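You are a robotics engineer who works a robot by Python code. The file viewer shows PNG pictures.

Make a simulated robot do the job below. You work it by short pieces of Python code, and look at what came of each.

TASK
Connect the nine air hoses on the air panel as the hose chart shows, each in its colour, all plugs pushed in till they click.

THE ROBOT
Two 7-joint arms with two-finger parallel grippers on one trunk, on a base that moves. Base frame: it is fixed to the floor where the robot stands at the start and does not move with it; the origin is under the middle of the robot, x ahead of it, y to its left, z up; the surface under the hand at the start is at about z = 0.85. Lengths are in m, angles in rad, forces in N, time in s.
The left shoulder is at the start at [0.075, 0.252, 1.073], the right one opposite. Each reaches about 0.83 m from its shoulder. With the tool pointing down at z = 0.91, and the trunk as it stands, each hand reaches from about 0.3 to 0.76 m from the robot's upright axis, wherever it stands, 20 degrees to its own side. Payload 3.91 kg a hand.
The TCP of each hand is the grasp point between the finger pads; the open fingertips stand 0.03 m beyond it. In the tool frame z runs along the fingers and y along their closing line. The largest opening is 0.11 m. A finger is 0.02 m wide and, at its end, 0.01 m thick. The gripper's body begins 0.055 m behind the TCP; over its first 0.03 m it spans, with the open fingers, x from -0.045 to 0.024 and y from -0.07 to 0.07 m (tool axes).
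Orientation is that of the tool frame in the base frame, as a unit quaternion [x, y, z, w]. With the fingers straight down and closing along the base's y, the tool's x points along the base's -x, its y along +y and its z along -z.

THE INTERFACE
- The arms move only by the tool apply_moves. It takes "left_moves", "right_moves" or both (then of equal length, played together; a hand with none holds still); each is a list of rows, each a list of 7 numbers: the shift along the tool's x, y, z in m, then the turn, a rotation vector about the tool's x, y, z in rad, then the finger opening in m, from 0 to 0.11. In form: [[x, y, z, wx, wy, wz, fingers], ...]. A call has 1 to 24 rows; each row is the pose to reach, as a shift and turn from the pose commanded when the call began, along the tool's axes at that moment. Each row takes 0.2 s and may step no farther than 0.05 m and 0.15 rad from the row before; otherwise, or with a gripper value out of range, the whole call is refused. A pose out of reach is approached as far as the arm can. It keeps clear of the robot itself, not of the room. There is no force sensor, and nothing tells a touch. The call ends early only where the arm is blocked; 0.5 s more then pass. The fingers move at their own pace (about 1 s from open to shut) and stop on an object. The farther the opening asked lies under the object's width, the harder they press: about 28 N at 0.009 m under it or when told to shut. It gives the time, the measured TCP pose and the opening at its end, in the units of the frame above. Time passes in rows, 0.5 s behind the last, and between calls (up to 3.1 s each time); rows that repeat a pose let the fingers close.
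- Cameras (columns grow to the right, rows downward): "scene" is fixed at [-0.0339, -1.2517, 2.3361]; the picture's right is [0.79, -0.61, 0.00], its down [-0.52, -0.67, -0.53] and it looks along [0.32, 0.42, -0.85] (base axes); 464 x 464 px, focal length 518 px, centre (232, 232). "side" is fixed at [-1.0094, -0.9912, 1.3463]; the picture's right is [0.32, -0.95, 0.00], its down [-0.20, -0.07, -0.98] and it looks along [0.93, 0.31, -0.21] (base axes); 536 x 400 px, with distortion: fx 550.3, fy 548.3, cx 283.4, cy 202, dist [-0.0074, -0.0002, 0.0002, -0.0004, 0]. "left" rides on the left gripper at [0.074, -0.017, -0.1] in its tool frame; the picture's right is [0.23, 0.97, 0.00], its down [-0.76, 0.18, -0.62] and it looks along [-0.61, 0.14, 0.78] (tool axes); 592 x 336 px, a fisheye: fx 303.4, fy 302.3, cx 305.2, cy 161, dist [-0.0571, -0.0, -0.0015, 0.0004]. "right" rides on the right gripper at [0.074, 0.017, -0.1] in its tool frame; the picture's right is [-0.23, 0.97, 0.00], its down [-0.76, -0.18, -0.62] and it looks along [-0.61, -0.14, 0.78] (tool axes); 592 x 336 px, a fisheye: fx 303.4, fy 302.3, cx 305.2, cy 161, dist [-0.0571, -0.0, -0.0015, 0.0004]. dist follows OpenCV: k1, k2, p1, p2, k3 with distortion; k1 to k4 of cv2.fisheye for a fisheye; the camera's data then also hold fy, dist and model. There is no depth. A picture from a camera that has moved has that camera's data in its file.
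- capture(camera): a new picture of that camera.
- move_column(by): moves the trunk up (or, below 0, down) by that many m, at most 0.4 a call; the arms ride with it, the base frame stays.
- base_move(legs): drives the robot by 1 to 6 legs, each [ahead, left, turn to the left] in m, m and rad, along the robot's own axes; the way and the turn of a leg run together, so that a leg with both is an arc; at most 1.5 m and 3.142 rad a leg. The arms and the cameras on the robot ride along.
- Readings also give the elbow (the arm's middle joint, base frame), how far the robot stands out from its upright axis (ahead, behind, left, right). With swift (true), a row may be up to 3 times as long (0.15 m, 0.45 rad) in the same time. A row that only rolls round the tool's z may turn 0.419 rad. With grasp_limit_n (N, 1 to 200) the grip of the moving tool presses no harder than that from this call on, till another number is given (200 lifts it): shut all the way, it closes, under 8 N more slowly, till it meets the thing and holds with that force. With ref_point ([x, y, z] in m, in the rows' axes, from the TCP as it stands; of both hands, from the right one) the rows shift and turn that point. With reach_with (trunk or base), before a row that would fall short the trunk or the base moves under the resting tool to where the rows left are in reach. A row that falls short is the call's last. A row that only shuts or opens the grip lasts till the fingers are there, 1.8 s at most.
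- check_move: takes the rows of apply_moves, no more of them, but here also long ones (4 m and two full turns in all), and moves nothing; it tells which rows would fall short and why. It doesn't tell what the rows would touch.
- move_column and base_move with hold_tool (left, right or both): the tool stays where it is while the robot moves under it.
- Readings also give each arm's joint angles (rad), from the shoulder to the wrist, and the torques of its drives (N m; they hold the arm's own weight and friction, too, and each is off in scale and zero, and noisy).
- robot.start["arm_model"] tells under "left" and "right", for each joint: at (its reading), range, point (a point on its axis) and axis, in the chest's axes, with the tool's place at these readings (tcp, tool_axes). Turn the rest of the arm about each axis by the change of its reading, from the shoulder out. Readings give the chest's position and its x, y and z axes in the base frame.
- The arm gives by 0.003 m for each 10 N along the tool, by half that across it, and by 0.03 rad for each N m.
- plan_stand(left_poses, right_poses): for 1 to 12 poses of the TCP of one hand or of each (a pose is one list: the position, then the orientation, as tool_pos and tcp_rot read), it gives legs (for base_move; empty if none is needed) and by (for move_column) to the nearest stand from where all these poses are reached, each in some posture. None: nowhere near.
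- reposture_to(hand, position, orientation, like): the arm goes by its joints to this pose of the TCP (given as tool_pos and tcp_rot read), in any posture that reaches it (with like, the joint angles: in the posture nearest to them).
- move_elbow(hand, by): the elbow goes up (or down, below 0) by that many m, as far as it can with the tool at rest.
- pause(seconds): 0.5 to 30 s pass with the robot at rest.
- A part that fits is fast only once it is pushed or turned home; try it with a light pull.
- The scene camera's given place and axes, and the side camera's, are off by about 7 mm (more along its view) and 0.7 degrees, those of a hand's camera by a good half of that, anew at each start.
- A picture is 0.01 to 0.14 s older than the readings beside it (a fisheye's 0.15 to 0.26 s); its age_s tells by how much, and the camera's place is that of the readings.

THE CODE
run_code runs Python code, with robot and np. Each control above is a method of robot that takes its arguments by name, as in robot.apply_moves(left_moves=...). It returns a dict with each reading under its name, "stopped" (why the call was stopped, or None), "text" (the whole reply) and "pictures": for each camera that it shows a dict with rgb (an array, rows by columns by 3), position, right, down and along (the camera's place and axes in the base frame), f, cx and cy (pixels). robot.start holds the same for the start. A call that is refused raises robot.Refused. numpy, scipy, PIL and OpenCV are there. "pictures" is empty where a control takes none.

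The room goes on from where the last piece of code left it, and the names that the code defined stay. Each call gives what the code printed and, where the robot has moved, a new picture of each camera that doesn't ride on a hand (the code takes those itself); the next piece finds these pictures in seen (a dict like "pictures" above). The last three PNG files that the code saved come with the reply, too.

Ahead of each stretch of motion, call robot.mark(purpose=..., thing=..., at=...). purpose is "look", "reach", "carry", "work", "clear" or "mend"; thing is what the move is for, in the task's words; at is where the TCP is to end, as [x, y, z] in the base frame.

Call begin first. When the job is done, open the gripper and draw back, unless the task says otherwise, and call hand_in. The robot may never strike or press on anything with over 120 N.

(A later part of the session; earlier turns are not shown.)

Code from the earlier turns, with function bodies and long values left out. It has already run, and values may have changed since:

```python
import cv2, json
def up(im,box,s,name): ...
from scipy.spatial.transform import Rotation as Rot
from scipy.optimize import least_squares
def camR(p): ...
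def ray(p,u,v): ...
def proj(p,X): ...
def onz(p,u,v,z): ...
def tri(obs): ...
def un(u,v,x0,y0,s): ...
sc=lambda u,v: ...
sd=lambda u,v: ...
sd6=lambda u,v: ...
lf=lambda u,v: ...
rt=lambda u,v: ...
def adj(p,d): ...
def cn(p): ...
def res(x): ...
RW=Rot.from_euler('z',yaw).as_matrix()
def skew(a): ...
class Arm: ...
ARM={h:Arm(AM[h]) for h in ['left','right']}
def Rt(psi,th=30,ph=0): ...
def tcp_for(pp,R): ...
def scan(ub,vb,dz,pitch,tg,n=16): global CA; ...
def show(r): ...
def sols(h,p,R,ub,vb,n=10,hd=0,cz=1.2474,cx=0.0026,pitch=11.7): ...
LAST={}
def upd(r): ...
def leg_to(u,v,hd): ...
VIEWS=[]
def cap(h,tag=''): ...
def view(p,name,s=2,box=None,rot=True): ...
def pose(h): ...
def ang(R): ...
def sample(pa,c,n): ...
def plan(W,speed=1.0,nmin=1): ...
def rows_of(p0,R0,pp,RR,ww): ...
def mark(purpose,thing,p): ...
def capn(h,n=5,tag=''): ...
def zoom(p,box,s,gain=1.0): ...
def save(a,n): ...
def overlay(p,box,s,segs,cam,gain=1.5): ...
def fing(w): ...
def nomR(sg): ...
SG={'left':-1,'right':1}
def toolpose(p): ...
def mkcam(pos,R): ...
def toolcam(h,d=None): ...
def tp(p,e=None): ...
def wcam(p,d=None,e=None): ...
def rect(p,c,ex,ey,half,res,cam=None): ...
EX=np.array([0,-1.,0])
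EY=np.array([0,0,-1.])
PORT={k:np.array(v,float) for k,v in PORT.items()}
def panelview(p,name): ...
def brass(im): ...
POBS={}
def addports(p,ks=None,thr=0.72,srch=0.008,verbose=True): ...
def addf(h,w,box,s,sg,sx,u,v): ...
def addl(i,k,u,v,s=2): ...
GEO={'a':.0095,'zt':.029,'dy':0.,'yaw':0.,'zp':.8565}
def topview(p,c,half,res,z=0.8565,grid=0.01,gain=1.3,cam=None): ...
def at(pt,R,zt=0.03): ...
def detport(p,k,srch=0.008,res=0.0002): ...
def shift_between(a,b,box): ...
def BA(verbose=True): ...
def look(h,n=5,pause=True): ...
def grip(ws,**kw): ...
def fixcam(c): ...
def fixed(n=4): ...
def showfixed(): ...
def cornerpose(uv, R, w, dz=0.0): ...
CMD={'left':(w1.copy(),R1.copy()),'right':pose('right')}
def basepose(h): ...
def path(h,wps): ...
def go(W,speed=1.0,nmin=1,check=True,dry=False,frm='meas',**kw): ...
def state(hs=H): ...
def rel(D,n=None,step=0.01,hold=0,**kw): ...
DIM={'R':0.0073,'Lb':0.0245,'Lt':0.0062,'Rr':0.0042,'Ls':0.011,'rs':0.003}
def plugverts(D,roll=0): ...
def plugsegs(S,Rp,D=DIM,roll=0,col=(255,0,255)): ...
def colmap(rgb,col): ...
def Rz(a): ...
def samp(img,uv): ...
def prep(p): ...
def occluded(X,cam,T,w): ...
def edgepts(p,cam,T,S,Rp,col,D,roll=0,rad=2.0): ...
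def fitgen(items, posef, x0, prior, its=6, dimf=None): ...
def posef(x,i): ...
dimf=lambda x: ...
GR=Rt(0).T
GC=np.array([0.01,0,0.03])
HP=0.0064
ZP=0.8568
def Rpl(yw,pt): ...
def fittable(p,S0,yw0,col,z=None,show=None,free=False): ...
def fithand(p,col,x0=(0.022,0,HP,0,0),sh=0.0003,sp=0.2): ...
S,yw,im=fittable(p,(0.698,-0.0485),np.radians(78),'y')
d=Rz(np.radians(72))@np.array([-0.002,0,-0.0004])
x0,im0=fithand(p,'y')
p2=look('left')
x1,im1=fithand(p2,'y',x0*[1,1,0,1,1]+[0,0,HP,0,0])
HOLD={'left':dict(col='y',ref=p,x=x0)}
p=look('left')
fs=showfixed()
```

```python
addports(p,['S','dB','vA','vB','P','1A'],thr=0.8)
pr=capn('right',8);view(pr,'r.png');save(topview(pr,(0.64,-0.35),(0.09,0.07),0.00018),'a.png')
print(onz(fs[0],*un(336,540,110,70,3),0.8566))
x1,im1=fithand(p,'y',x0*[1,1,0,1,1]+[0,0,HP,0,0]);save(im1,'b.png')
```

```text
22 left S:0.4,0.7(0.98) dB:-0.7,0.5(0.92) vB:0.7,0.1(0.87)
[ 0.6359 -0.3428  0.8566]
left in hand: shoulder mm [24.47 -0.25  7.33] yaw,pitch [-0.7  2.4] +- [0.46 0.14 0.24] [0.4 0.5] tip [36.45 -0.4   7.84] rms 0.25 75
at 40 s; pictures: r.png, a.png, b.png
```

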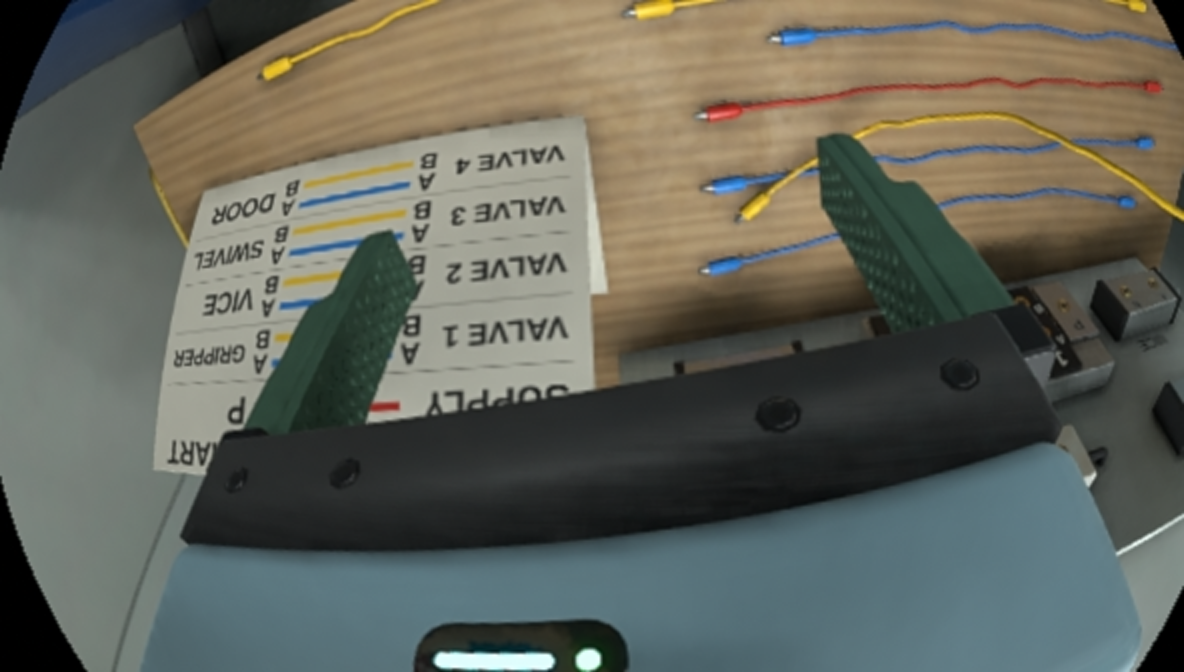

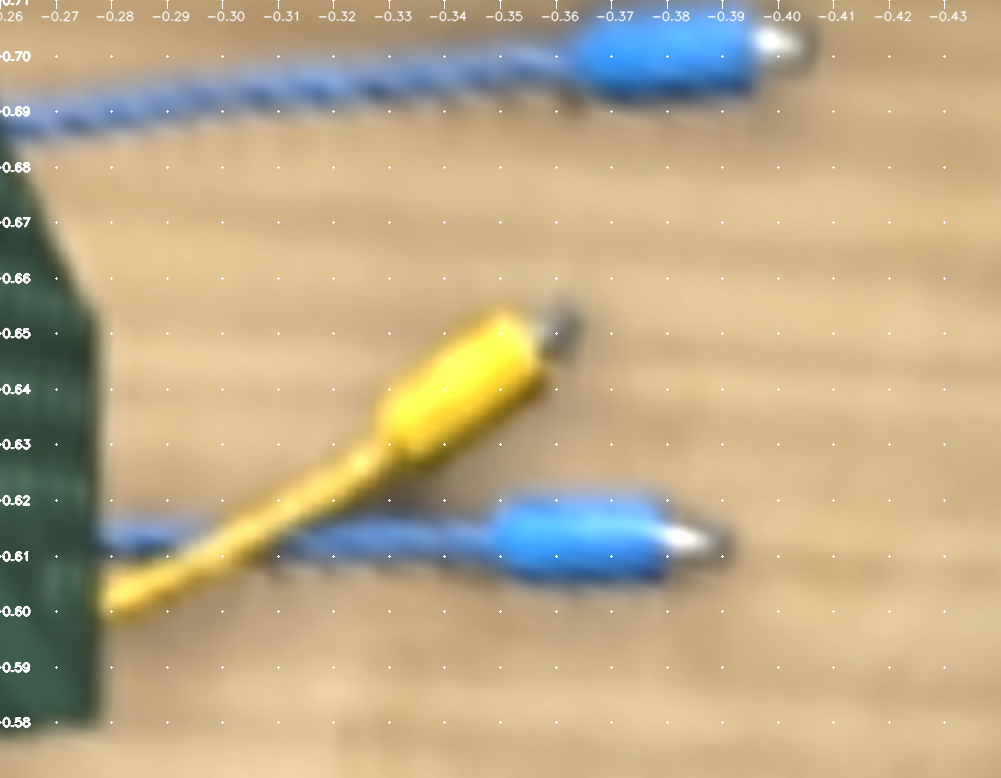

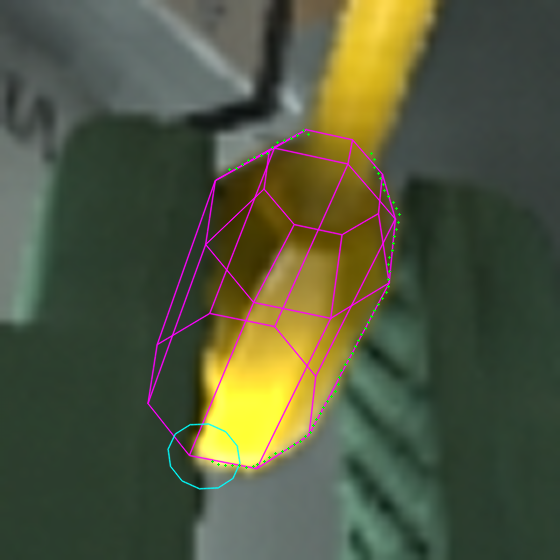

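```python
BA(1)
def insR(roll=0,pitch=0): return Rt(np.degrees(-GEO['yaw']),30+pitch,roll)
def inspose(k,gap,a=0.022,h=HP,roll=0,dv=0,dz=0):
    # TCP pose with the stem's tip 'gap' in front of port k
    R=insR(roll);tip=GC+GR@np.array([a+DIM['Ls'],0,h])
    return PORT[k]+Rz(-GEO['yaw'])@np.array([-gap,dv,dz])-R@tip,R
for ro in(0,-12):
    a_=inspose('3B',0.025,0.0245,roll=ro);b_=inspose('3B',-0.018,0.0245,roll=ro)
    go({'left':[((0.60,-0.14,1.05),Rt(10),0),(*a_,0),(*b_,0)]},dry=True)
print(a_,b_)
```

```text
rms 0.33 max 2.2 {'a': 0.0098, 'zt': 0.0295, 'dy': 0.0007, 'yaw': 0.007, 'zp': 0.8572}
left [ 0.7 -0.3  1.2  1.7 -0.7 -2.1] +- [0.4 0.3 0.7 1.3 1.4 1.8]
right [-4.5  1.1 -2.9 -0.6 -5.8  4.4] +- [0.5 0.4 0.8 2.2 2.5 2. ]
11 every row is in reach
11 every row is in reach
(array([ 0.6893, -0.1614,  0.9557]), array([[-0.8667,  0.0068,  0.4987],
       [-0.0979,  0.9781, -0.1835],
       [-0.4891, -0.2079, -0.8471]])) (array([ 0.7323, -0.1617,  0.9557]), array([[-0.8667,  0.0068,  0.4987],
       [-0.0979,  0.9781, -0.1835],
       [-0.4891, -0.2079, -0.8471]]))
at 40 s; pictures: scene, side
```

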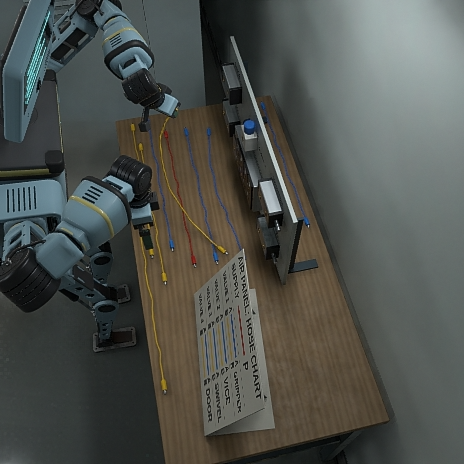

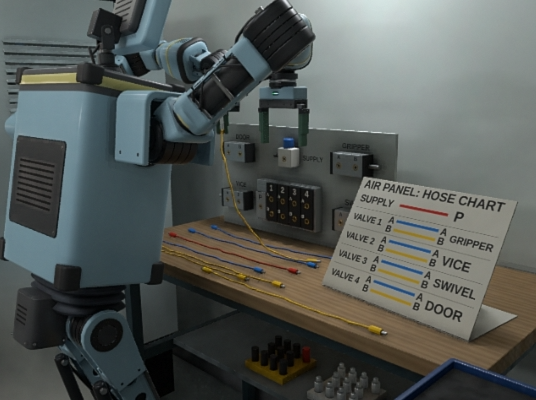

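```python
a_=inspose('3B',0.025,0.0245)
mark('carry','yellow plug to valve 3 B',a_[0])
r=go({'left':[((0.62,-0.14,1.04),Rt(10),0),(*a_,0)]},speed=0.8)
p=look('left',8);view(p,'l.png');addports(p,thr=0.8,srch=0.005)
x1,im1=fithand(p,'y',x0*[1,1,0,1,1]+[0,0,HP,0,0]);save(im1,'b.png')
def portview(p,k,half=(0.075,0.045),res=0.00015):
    im,A,B=rect(p,PORT[k],EX,EY,half,res);im=np.clip(im*1.6,0,255).astype(np.uint8)
    for j,X in PORT.items():
        c=(int(round((-(X[1]-PORT[k][1])+half[0])/res)),int(round((-(X[2]-PORT[k][2])+half[1])/res)));cv2.circle(im,c,int(0.0091/res),(255,0,0),1,cv2.LINE_AA);cv2.drawMarker(im,c,(255,0,0),cv2.MARKER_CROSS,10)
    return im
save(portview(p,'3B'),'a.png')
```

```text
rows 11 t 42.3
left [ 0.6914 -0.1671  0.9577] [-0.7 -0.2  0. ] err [ 2.2 -0.7  1.4] [ 0. -3. -5.] w 0.0117 q [ 1.84 -0.05 -2.07  1.27 -1.94  1.01 -1.62] el [0.48 0.09 1.25] tq [19.2, 0.24, 6.63, -2.58, -0.39, -0.14, 0.06]
24 left 1B:-0.0,0.1(0.96) 4B:-0.1,0.4(0.98) P:0.5,0.1(0.96) vB:0.3,-0.1(0.87) vA:0.9,0.0(0.81) sA:0.4,-0.0(0.97) sB:0.9,0.1(0.93)
left in hand: shoulder mm [24.59  0.01  7.3 ] yaw,pitch [0.3 2.3] +- [0.48 0.16 0.29] [0.4 0.6] tip [36.58  0.08  7.79] rms 0.25 65
at 43 s; pictures: scene, side, l.png, b.png, a.png
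```

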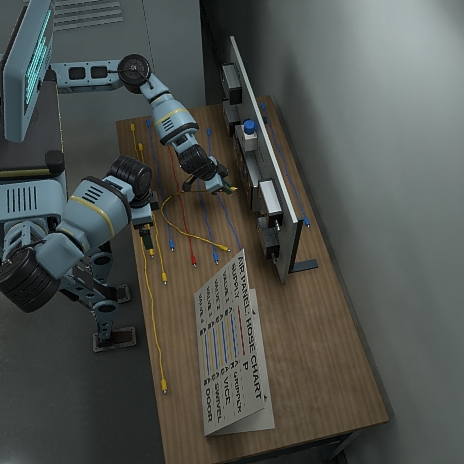

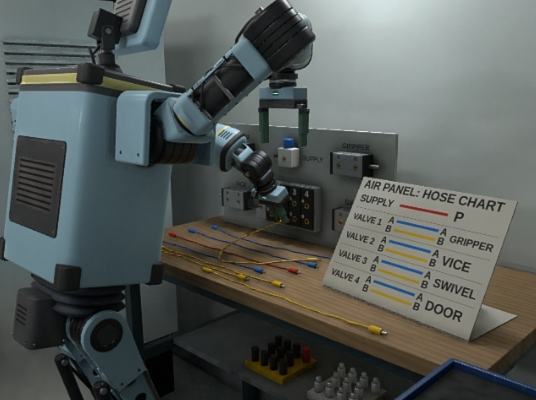

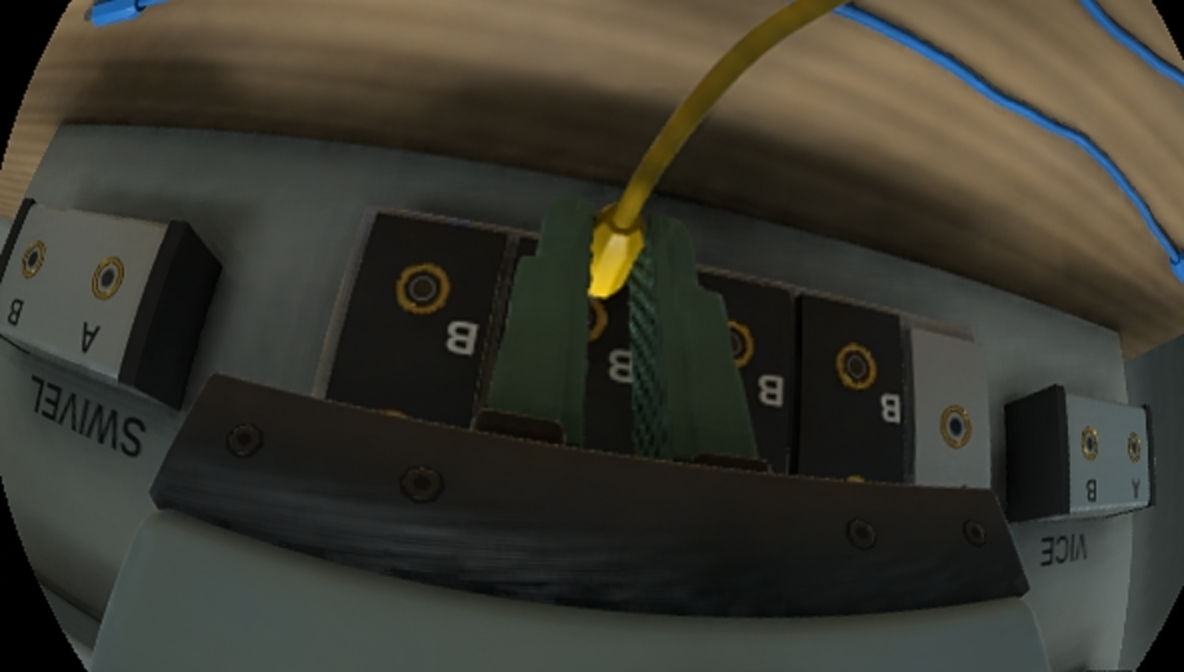

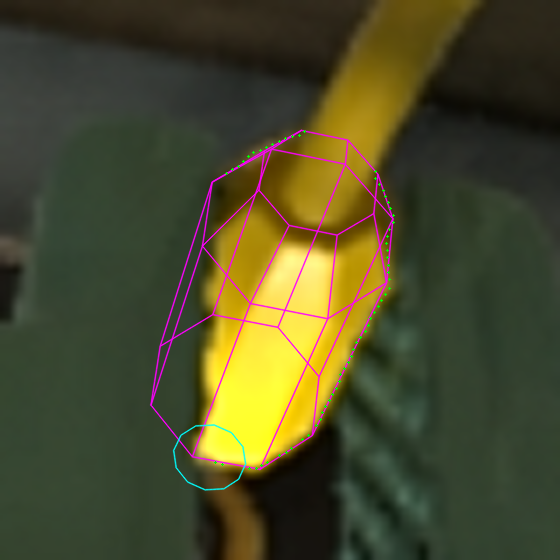

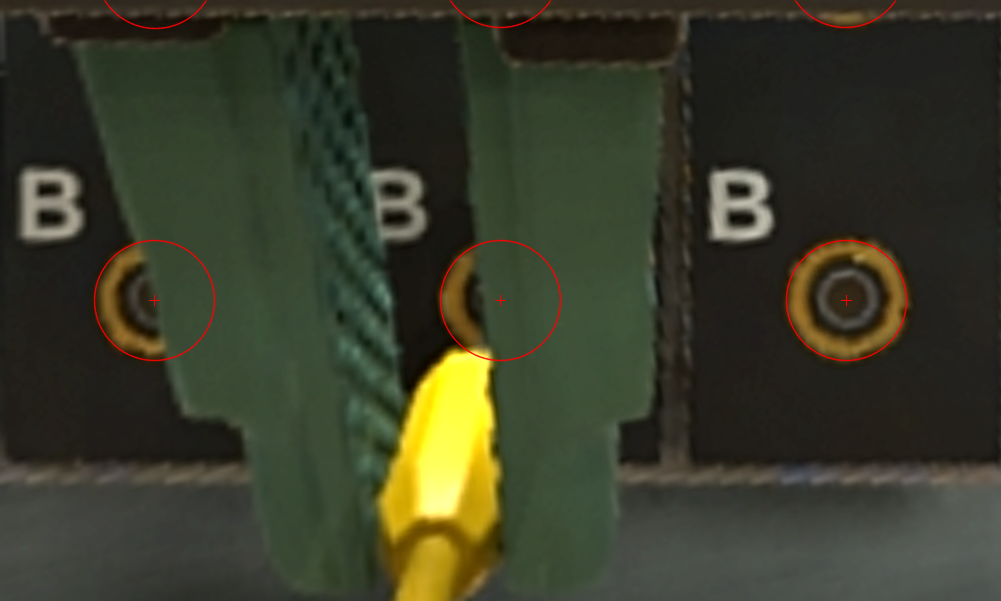

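```python
def locate(p,verbose=False):
    ks=[k for j,k in POBS if j==p['id']];t0=tp(p)[0]
    if not ks: print('no ports seen');return
    X=np.array([PORT[k] for k in ks]);U=np.array([POBS[(p['id'],k)] for k in ks]);sg=np.array([[0.35+0.004*np.linalg.norm(u-[305,161])] for u in U])
    s=least_squares(lambda e:np.r_[((proj(wcam(p,None,e),X)-U)/sg).ravel(),e[:3]/.0006,e[3:]/.0013],np.zeros(6),loss='soft_l1',x_scale=1e-3);p['e']=s.x
    if verbose: print('pose corr',(s.x*1e3).round(1))
def tiperr(p,k):
    hd=HOLD[p['cam']];t,R=tp(p);tip=t+R@(GC+GR@np.array([hd['a']+DIM['Ls'],0,hd['h']]));e=Rz(GEO['yaw'])@(tip-PORT[k]);d=Rz(GEO['yaw'])@R@GR@Rpl(0,hd.get('pitch',0))[:,0]
    print(p['cam'],k,'tip rel. port mm',(e*1e3).round(2),'axis yaw,pitch',np.degrees([d[1],d[2]]).round(1));return e
HOLD['left'].update(a=0.0253,h=0.0069,pitch=0.005)
BA(1);e=tiperr(p,'3B')
d=Rz(-GEO['yaw'])@(np.array([-0.006,0,0])-e)
mark('carry','yellow plug to valve 3 B',pose('left')[0]+d)
rel({'left':(d,)},n=3)
p=look('left',8);addports(p,thr=0.8,srch=0.004);locate(p,True);e=tiperr(p,'3B');save(portview(p,'3B'),'a.png');view(p,'l.png')
```

```text
rms 0.33 max 2.3 {'a': 0.0098, 'zt': 0.0295, 'dy': 0.0007, 'yaw': 0.0056, 'zp': 0.8573}
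left [ 0.7 -0.3  1.2  1.9 -0.7 -1.8] +- [0.4 0.3 0.6 1.2 1.3 1.6]
right [-4.5  1.2 -2.9 -0.4 -5.9  4.3] +- [0.5 0.4 0.8 2.2 2.5 2. ]
left 3B tip rel. port mm [-22.4    0.36   1.19] axis yaw,pitch [-0.3  0.4]
left moved mm [14.5  0.1 -1.4] asked [16.4 -0.5 -1.2]
left [ 0.7056 -0.167   0.9563] [-0.6 -0.2  0.1] err [-0.  -0.1  1.2] [ 2. -3. -4.] w 0.0117 q [ 1.82 -0.07 -2.06  1.19 -1.91  1.   -1.68] el [0.48 0.09 1.24] tq [19.35, -0.2, 6.59, -2.52, -0.46, -0.1, 0.2]
25 left 1B:0.3,0.2(0.97) 2B:0.0,0.3(0.90) 4B:-0.2,0.4(0.98) P:0.7,0.2(0.96) vB:1.2,0.2(0.86) sA:0.0,0.3(0.96)
pose corr [ 0.1  0.  -0.3  0.   0.1 -0.2]
left 3B tip rel. port mm [-7.56 -0.47  0.15] axis yaw,pitch [-0.2  0.5]
at 45 s; pictures: scene, side, a.png, l.png
```

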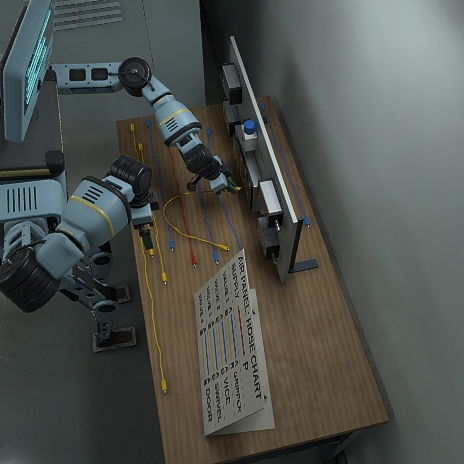

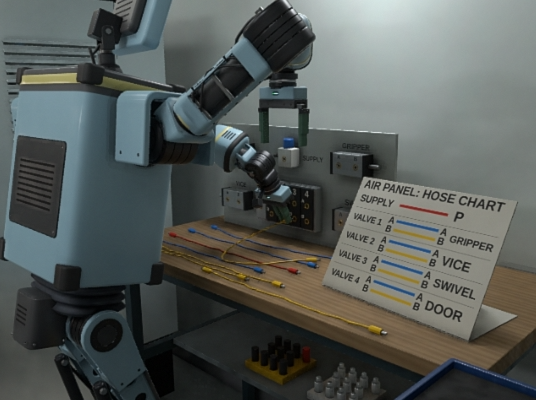

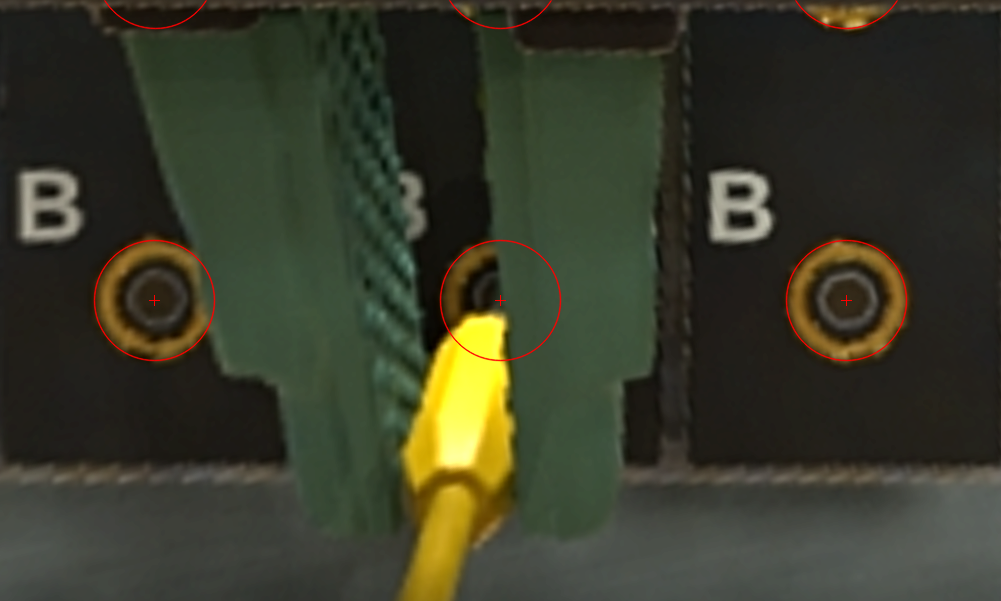

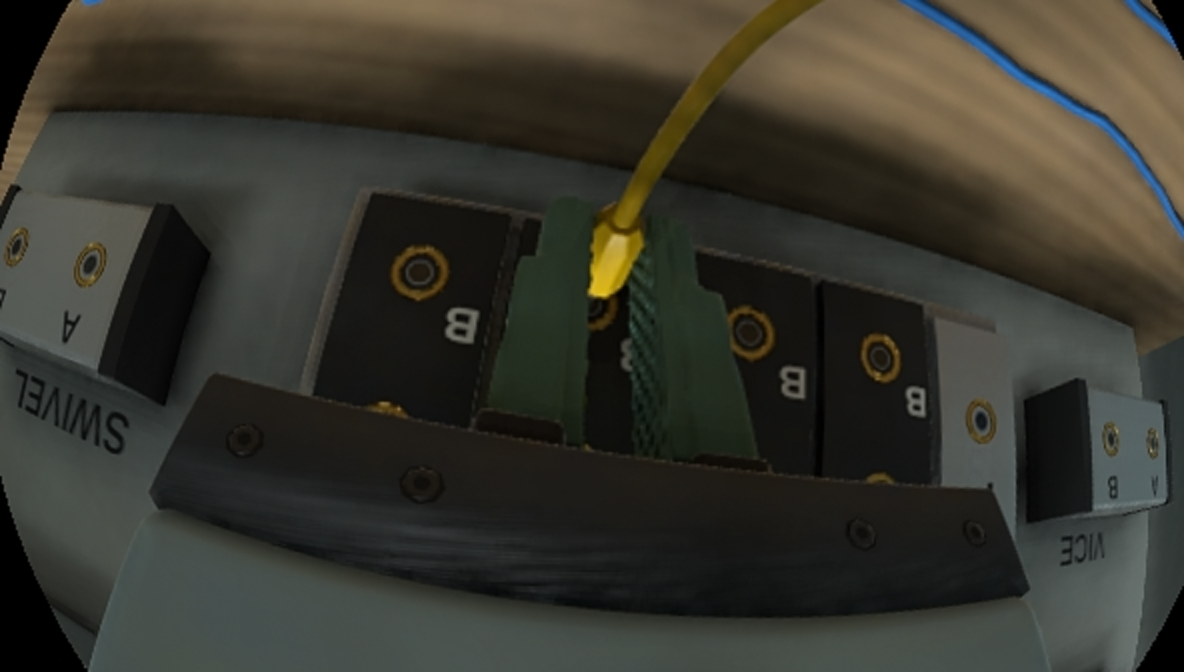

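```python
def jac(h):
    ca=RW.T@np.array(LAST['chest axes']).T;pp,RR,pts,axs=ARM[h].fk(LAST[h+'_joint angles'])
    pt=pp+RR@(GC+GR@[0.02,0,HP]);return ca@np.cross(axs,pt-pts).T
TQ0={}
def tare(h): TQ0[h]=np.array(LAST[h+'_joint torques'])
def force(h):
    J=jac(h);w=1/np.array([.8,.6,.5,.5,.2,.2,.1]);F=np.linalg.lstsq(J.T*w[:,None],(np.array(LAST[h+'_joint torques'])-TQ0[h])*w,rcond=None)[0];print(h,'pushes with N',F.round(1));return F
def frontrear(p,col):
    cam=toolcam(p['cam']);sg=-SG[p['cam']];r=DIM['R']*np.cos(np.pi/8);S=prep(p);out=[]
    a=np.linspace(0.010,0.036,131);b=np.linspace(-0.0008,0.0022,5)*sg
    X=GC+np.stack(np.broadcast_arrays(a[:,None],b[None],HP+r),-1)@GR.T
    C=samp(S,proj(cam,X.reshape(-1,3)).reshape(len(a),len(b),2)).mean(1);m=colmap(np.clip(C,0,255),col)
    g=np.linalg.norm(np.gradient(C,axis=0),axis=1);ins=np.where(m>0.6)[0]
    i0=ins.max() if len(ins) else 65
    lo,hi=max(0,i0-14),min(len(a),i0+10);i=lo+np.argmax(g[lo:hi]);ww=np.clip(g[max(0,i-8):i+9]-0.5*g[i],0,None);af=(a[max(0,i-8):i+9]*ww).sum()/ww.sum()
    hr=DIM['Rr']*np.cos(np.pi/8);a2=af-0.0299+np.linspace(-0.004,0.005,91);b=np.linspace(-0.001,0.001,5)
    X=GC+np.stack(np.broadcast_arrays(a2[:,None],b[None],HP+hr),-1)@GR.T
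    L=samp(S,proj(cam,X.reshape(-1,3)).reshape(len(a2),len(b),2)).mean(1).sum(1);g=np.gradient(L);i=np.argmax(g);ww=np.clip(g[max(0,i-12):i+13]-0.5*g[i],0,None);ar=(a2[max(0,i-12):i+13]*ww).sum()/ww.sum()
    return af,ar
for i in(19,20,21,22,24,25): print(i,np.array(frontrear(VIEWS[i],'y'))*1e3)
tare('left')
d=Rz(-GEO['yaw'])@np.array([0.012,0.0004,-0.0001])
mark('work','push yellow plug into valve 3 B',pose('left')[0]+d)
rel({'left':(d,)},n=3)
p=look('left',5);force('left');addports(p,thr=0.8,srch=0.004);locate(p,True);e=tiperr(p,'3B');print(np.array(frontrear(p,'y'))*1e3);save(portview(p,'3B'),'a.png')
```

```text
19 [ 19.8084 -12.138 ]
20 [26.1681 -3.5994]
21 [26.2027 -3.5149]
22 [26.2583 -3.3462]
24 [26.2481 -3.6677]
25 [26.2762 -3.6763]
left moved mm [10.6  0.9 -0.1] asked [12.   0.3 -0.1]
left [ 0.7161 -0.1659  0.9563] [-0.6 -0.2  0.1] err [-1.5  0.7  1.3] [ 2. -3. -4.] w 0.0117 q [ 1.81 -0.08 -2.05  1.13 -1.89  0.99 -1.73] el [0.48 0.08 1.24] tq [20.74, 0.94, 5.47, -3.27, -0.8, -0.13, 0.17]
left pushes with N [ 3.9  0.7 -1.5]
26 left 1B:1.0,-0.1(0.97) 2B:0.5,0.1(0.98) 4B:0.2,0.2(0.97) P:1.6,-0.0(0.96) vB:2.1,-0.1(0.87) sA:-0.0,0.2(0.95)
pose corr [ 0.3 -0.3 -0.2  0.1  0.  -0.3]
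left 3B tip rel. port mm [3.05 0.16 0.29] axis yaw,pitch [-0.4  0.4]
[26.3301 -3.6833]
at 47 s; pictures: scene, side, a.png
```

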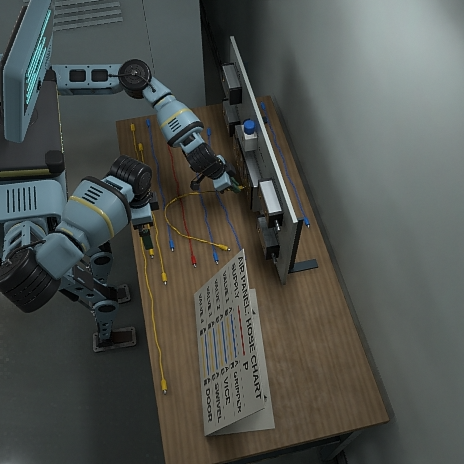

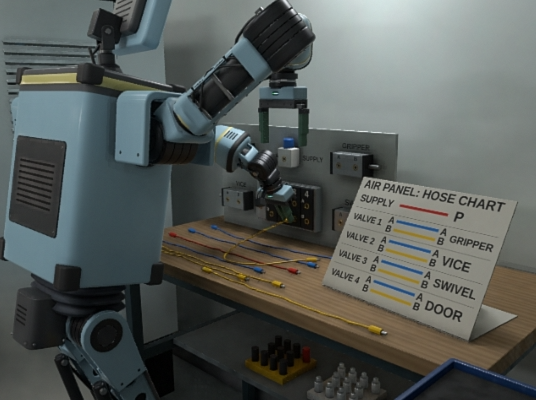

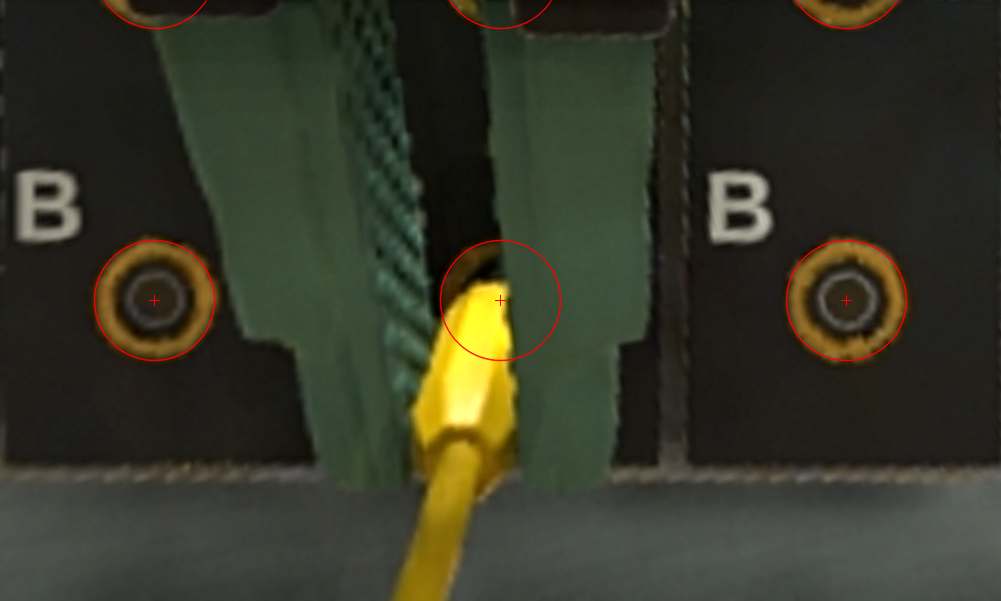

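```python
def status(h,k,n=4,pause=True):
    p=look(h,n,pause);F=force(h);addports(p,thr=0.8,srch=0.004,verbose=False);locate(p);e=tiperr(p,k);fr=np.array(frontrear(p,HOLD[h]['col']));print('   front,rear',(fr*1e3).round(2),'len',((fr[0]-fr[1])*1e3).round(2));return p,e,F,fr
NU=Rz(-GEO['yaw'])@np.array([1.,0,0])
mark('work','push yellow plug into valve 3 B',pose('left')[0]+NU*0.009)
rel({'left':(NU*0.004,)},n=2);p,e,F,fr=status('left','3B')
if F[0]<15:
    rel({'left':(NU*0.004,)},n=2);p,e,F,fr=status('left','3B')
save(portview(p,'3B'),'a.png')
```

```text
left moved mm [ 3.9 -0.8  0.1] asked [ 4. -0.  0.]
left [ 0.7201 -0.1667  0.9564] [-0.6  0.1  0.1] err [-1.5 -0.1  1.4] [ 1.  2. -4.] w 0.0117 q [ 1.8  -0.09 -2.05  1.1  -1.88  0.99 -1.76] el [0.48 0.08 1.24] tq [21.68, 1.46, 6.13, -4.98, -1.34, -0.13, 0.09]
left pushes with N [ 7.3  0.1 -1.7]
left 3B tip rel. port mm [7.   0.23 0.09] axis yaw,pitch [-0.3  0.1]
   front,rear [26.29 -3.72] len 30.01
left moved mm [1.6 0.3 0. ] asked [ 4. -0.  0.]
left [ 0.7218 -0.1664  0.9564] [-0.5  0.3  0.1] err [-3.8  0.2  1.4] [ 2.  6. -2.] w 0.0117 q [ 1.8  -0.09 -2.05  1.08 -1.87  0.99 -1.78] el [0.48 0.08 1.23] tq [22.35, 1.69, 6.09, -6.1, -1.87, -0.67, 0.03]
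left pushes with N [12.1 -1.9 -2.8]
left 3B tip rel. port mm [8.28 0.12 0.09] axis yaw,pitch [-0.2 -0.2]
   front,rear [29.8  -3.66] len 33.46
at 49 s; pictures: scene, side, a.png
```

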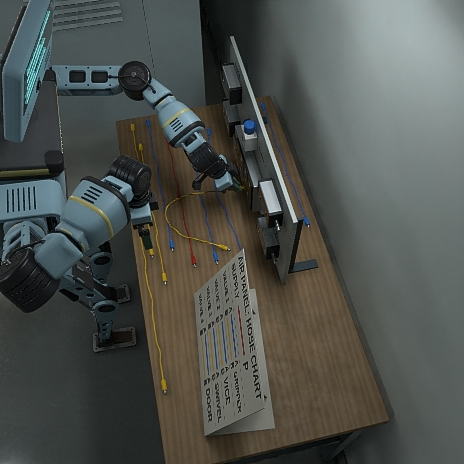

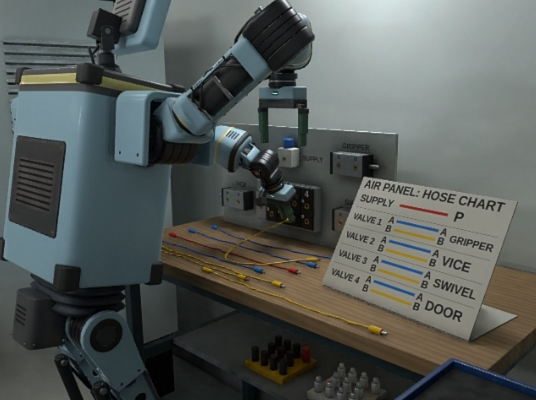

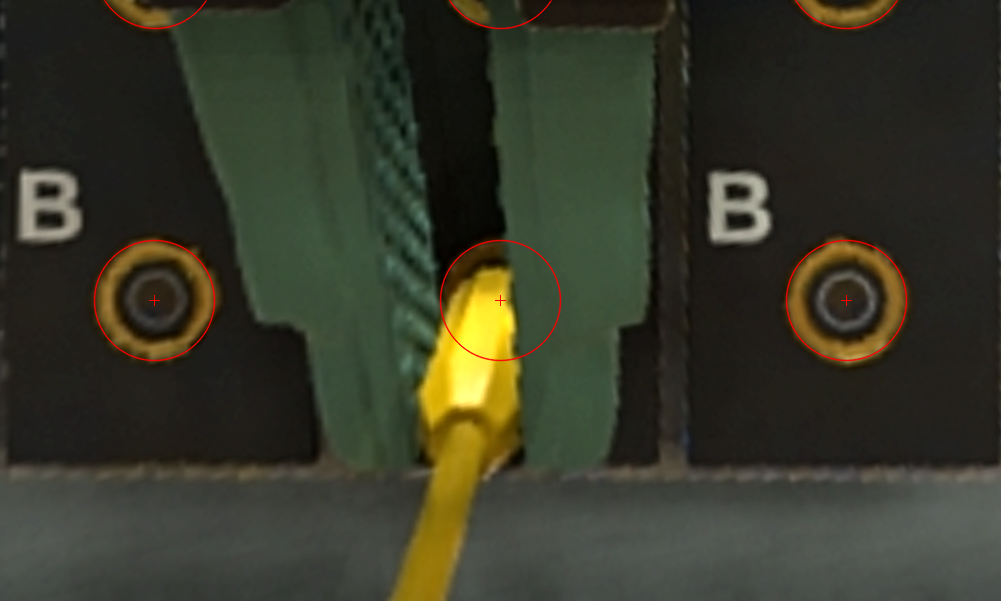

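```python
rel({'left':(NU*0.003,)},n=2);p,e,F,fr=status('left','3B')
save(np.hstack([zoom(VIEWS[i],(275,85,345,165),7,1.4) for i in(p['id']-1,p['id'])]),'a.png')
```

```text
left moved mm [ 2.8 -1.1  0. ] asked [ 3. -0.  0.]
left [ 0.7246 -0.1675  0.9564] [-0.6  0.3  0. ] err [-4.  -0.9  1.4] [ 0.  5. -4.] w 0.0117 q [ 1.79 -0.09 -2.05  1.07 -1.87  0.98 -1.78] el [0.48 0.07 1.24] tq [21.21, 1.8, 5.24, -5.74, -1.76, -0.5, 0.06]
left pushes with N [10.5 -1.  -4.2]
left 3B tip rel. port mm [11.81  0.1  -0.  ] axis yaw,pitch [-0.3  0.1]
   front,rear [26.53 -3.71] len 30.24
at 50 s; pictures: scene, side, a.png
```

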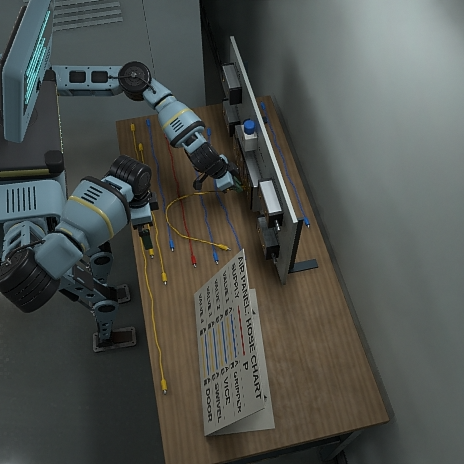

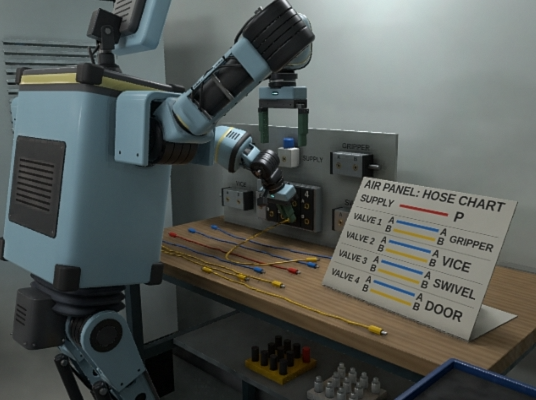

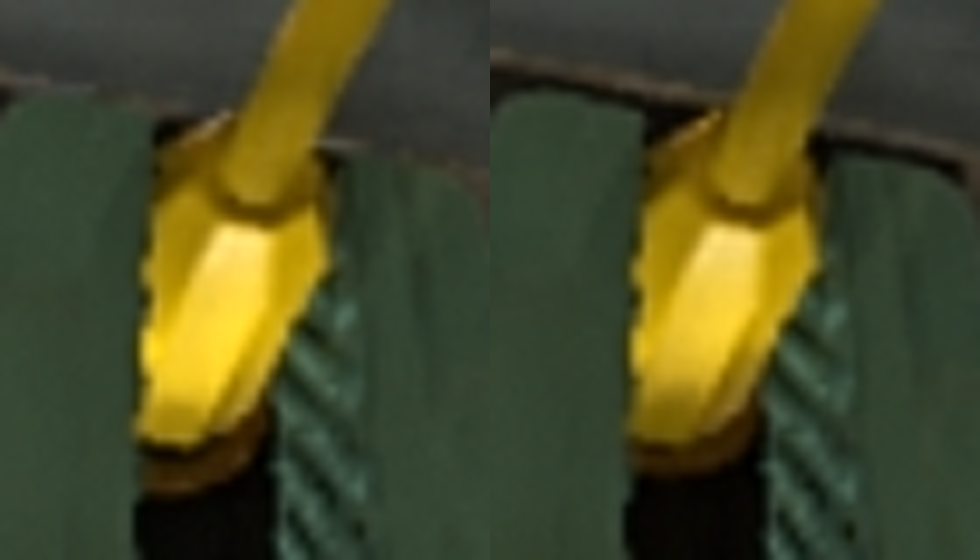

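```python
rel({'left':(NU*0.002,)},n=1);p,e,F,fr=status('left','3B')
mark('work','light pull on the plug in valve 3 B',pose('left')[0])
rel({'left':(-NU*0.0085,)},n=3);p,e,F,fr=status('left','3B')
```

```text
left moved mm [ 1.2  0.  -0.4] asked [ 2. -0.  0.]
left [ 0.7258 -0.1675  0.9559] [-0.5  0.2  0. ] err [-4.8 -0.8  0.9] [ 0.  3. -2.] w 0.0117 q [ 1.79 -0.1  -2.04  1.06 -1.86  0.99 -1.79] el [0.48 0.07 1.23] tq [21.22, 1.49, 5.51, -5.35, -1.63, -0.83, 0.04]
left pushes with N [10.9 -2.4 -3.6]
left 3B tip rel. port mm [12.99  0.03  0.07] axis yaw,pitch [-0.2  0.1]
   front,rear [31.42 -2.38] len 33.8
left moved mm [-0.4  0.4 -0.5] asked [-8.5  0.  -0. ]
left [ 0.7255 -0.1672  0.9554] [-0.7 -0.3 -0.1] err [ 3.4 -0.6  0.4] [-1. -5. -5.] w 0.0117 q [ 1.8  -0.09 -2.05  1.09 -1.89  0.98 -1.76] el [0.48 0.08 1.24] tq [19.44, 0.32, 5.35, -1.76, 0.26, 0.67, 0.07]
left pushes with N [-3.8  2.9 -0.6]
left 3B tip rel. port mm [12.55 -0.11  0.28] axis yaw,pitch [-0.5  0.7]
   front,rear [31.6  -2.23] len 33.83
at 53 s; pictures: scene, side
```

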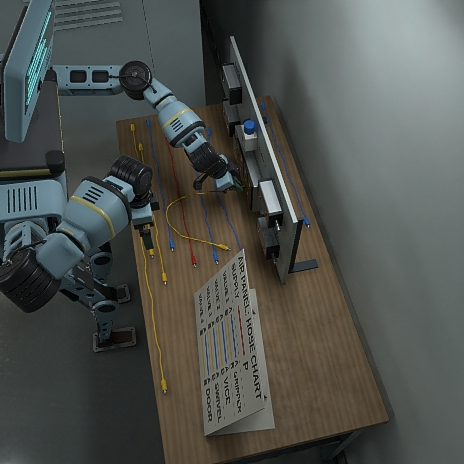

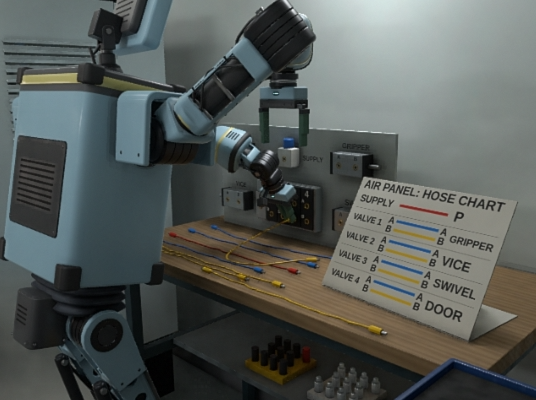

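```python
def rearedge(p,a0):
    cam=toolcam(p['cam']);S=prep(p);hr=DIM['Rr']*np.cos(np.pi/8);a2=a0+np.linspace(-0.005,0.004,91);b=np.linspace(-0.001,0.001,5)
    X=GC+np.stack(np.broadcast_arrays(a2[:,None],b[None],HP+hr),-1)@GR.T
    L=samp(S,proj(cam,X.reshape(-1,3)).reshape(len(a2),len(b),2)).mean(1).sum(1);g=np.gradient(L);i=np.argmax(g);ww=np.clip(g[max(0,i-12):i+13]-0.5*g[i],0,None);return (a2[max(0,i-12):i+13]*ww).sum()/ww.sum()
HOLD['left']['ar']=-0.00365
def status(h,k,n=4,pause=True):
    p=look(h,n,pause);F=force(h);addports(p,thr=0.8,srch=0.004,verbose=False);locate(p);e=tiperr(p,k);sl=rearedge(p,HOLD[h]['ar'])-HOLD[h]['ar'];print('   slip in fingers mm',round(sl*1e3,2));return p,e,F,sl
print([round(rearedge(VIEWS[i],-0.00365)*1e3,2) for i in range(24,len(VIEWS))])
mark('work','push yellow plug into valve 3 B',pose('left')[0])
rel({'left':(NU*0.012,)},n=3);p,e,F,sl=status('left','3B')
save(np.hstack([zoom(VIEWS[i],(275,85,345,165),7,1.4) for i in(p['id']-1,p['id'])]),'a.png')
```

```text
[np.float64(-3.67), np.float64(-3.68), np.float64(-3.68), np.float64(-3.72), np.float64(-3.75), np.float64(-3.71), np.float64(-3.75), np.float64(-3.67)]
left moved mm [ 0.7 -0.5  0.7] asked [12.  -0.1  0. ]
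left [ 0.7261 -0.1677  0.9561] [-0.4  0.6  0.3] err [-8.  -1.   1.1] [ 5. 11. -0.] w 0.0117 q [ 1.79 -0.1  -2.04  1.04 -1.85  0.99 -1.81] el [0.47 0.07 1.23] tq [23.31, 3.39, 5.6, -8.55, -2.88, -1.32, 0.02]
left pushes with N [20.1 -3.1 -4.8]
left 3B tip rel. port mm [13.08 -0.11 -0.11] axis yaw,pitch [-0.2 -0.5]
   slip in fingers mm -0.14
at 54 s; pictures: scene, side, a.png
```

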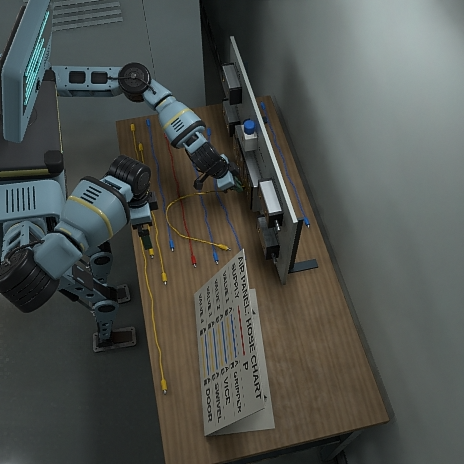

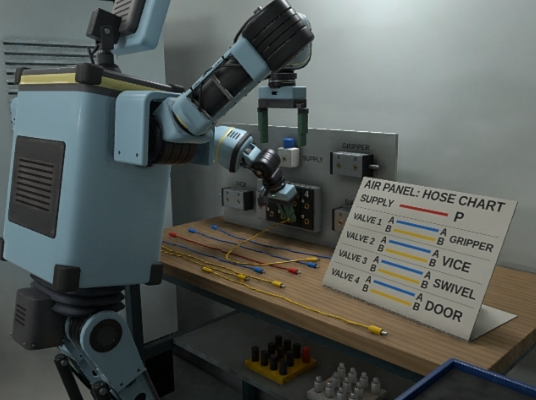

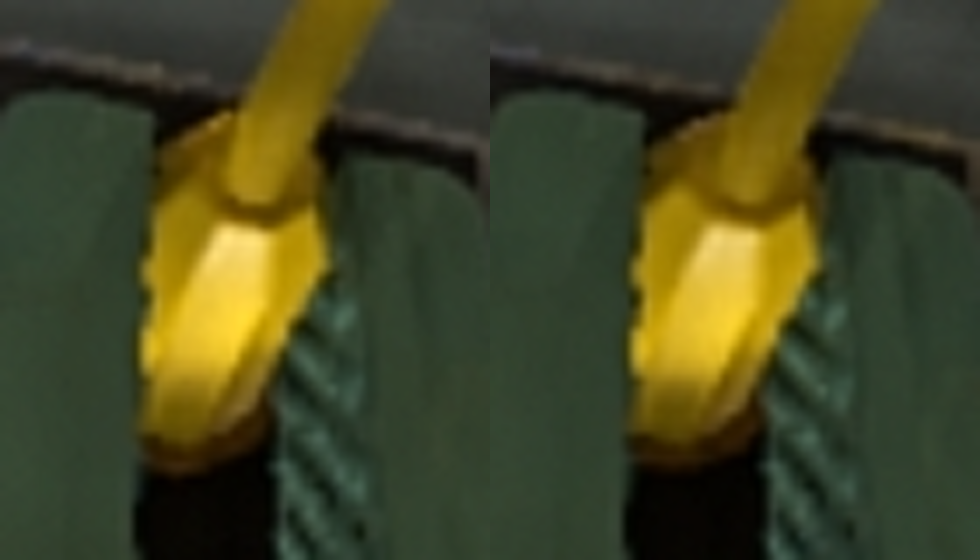

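```python
mark('work','light pull on the plug in valve 3 B',pose('left')[0])
rel({'left':(-NU*0.0135,)},n=3);p,e,F,sl=status('left','3B')
```

```text
left moved mm [-0.8  0.8  0.3] asked [-13.5   0.1  -0. ]
left [ 0.7253 -0.1669  0.9564] [-0.8 -0.6 -0.1] err [ 4.7 -0.3  1.4] [ -2. -10.  -7.] w 0.0117 q [ 1.8  -0.09 -2.05  1.1  -1.89  0.98 -1.76] el [0.48 0.08 1.24] tq [17.88, -0.55, 5.31, -1.72, 0.65, 0.95, 0.08]
left pushes with N [-7.   4.2 -0.5]
left 3B tip rel. port mm [12.56 -0.18  0.32] axis yaw,pitch [-0.6  0.9]
   slip in fingers mm -0.17
at 56 s; pictures: scene, side
```

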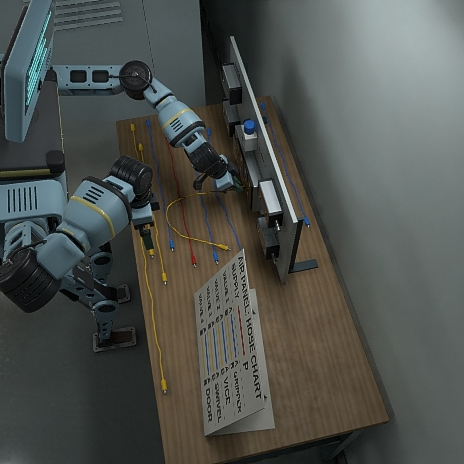

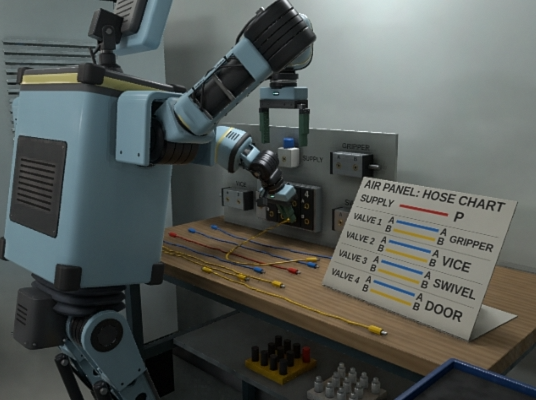

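```python
DONE={'3B':'y'}
t0,R0=CMD['left']
mark('clear','plug in valve 3 B',(0.64,0.11,1.02))
rel({'left':(NU*0.003,None,0.024)},n=1,hold=1)
t0,R0=pose('left')
r=go({'left':[(t0+[-0.022,0,0.035],R0,0.024),((0.645,-0.08,1.05),Rt(20),0.024),((0.645,0.11,1.0),Rt(70),0.024)]})
p=look('left');view(p,'l.png');addports(p,thr=0.8,srch=0.005)
def ikw(h,t,R,q0):
    ca=RW.T@np.array(LAST['chest axes']).T;cp=np.array(LAST['chest position'])@RW
    q,e=ARM[h].ik(ca.T@(np.array(t)-cp),ca.T@R,q0,it=100);return q,e
def fkw(h,q):
    ca=RW.T@np.array(LAST['chest axes']).T;cp=np.array(LAST['chest position'])@RW
    pp,RR,pts,_=ARM[h].fk(q);return ca@pp+cp,ca@RR,pts@ca.T+cp
q1,e=ikw('right',(0.52,-0.32,1.12),Rt(-45),[2.0,0.5,-1.9,2.0,-1.8,1.5,-1.0]);print(q1,e,fkw('right',q1)[2][3])
q0=np.array(LAST['right_joint angles'])
for s_ in np.linspace(0,1,9):
    t,R,pts=fkw('right',q0+(q1-q0)*s_);print(t.round(2),R[:,2].round(2),pts[3].round(2))
fs=showfixed()
```

```text
left moved mm [-1.2 -0.   0.8] asked [ 3. -0.  0.]
left [ 0.7241 -0.1668  0.9572] [-0.3 -0.1  0. ] err [ 0.4 -0.2  2.2] [ 1. -2.  2.] w 0.0238 q [ 1.8  -0.09 -2.05  1.09 -1.88  0.99 -1.76] el [0.48 0.07 1.23] tq [19.32, -0.41, 6.39, -2.83, -0.27, 0.03, 0.03]
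rows 12 t 59.1
left [0.6471 0.11   0.9987] [70.  -0.3 -0.2] err [ 2.1 -0.  -1.3] [ 4. -5. -1.] w 0.0238 q [ 2.02  0.42 -2.17  1.62 -1.74  1.45 -0.73] el [0.45 0.25 1.3 ] tq [18.76, 0.38, 6.73, -2.15, -0.23, 0.28, 0.07]
34 left vB:-0.4,1.3(0.97) vA:-0.9,1.2(0.93)
[ 2.1919  0.6553 -1.8699  2.2583 -1.715   1.7037 -0.8021] 5.380781861926111e-06 [ 0.4129 -0.5521  1.3484]
[ 0.43 -0.43  1.24] [ 0.  0. -1.] [ 0.2  -0.64  1.43]
[ 0.42 -0.49  1.22] [ 0.05  0.09 -0.99] [ 0.16 -0.68  1.38]
[ 0.43 -0.51  1.19] [ 0.07  0.19 -0.98] [ 0.15 -0.7   1.32]
[ 0.44 -0.49  1.15] [ 0.06  0.27 -0.96] [ 0.18 -0.71  1.26]
[ 0.46 -0.45  1.12] [ 0.04  0.29 -0.96] [ 0.23 -0.7   1.22]
[ 0.48 -0.4   1.11] [ 0.02  0.24 -0.97] [ 0.29 -0.68  1.21]
[ 0.49 -0.35  1.1 ] [ 0.06  0.1  -0.99] [ 0.35 -0.64  1.23]
[ 0.5  -0.32  1.11] [ 0.18 -0.11 -0.98] [ 0.39 -0.6   1.28]
[ 0.52 -0.32  1.12] [ 0.35 -0.35 -0.87] [ 0.41 -0.55  1.35]
at 60 s; pictures: scene, side, l.png, sc.png, sd.png
```

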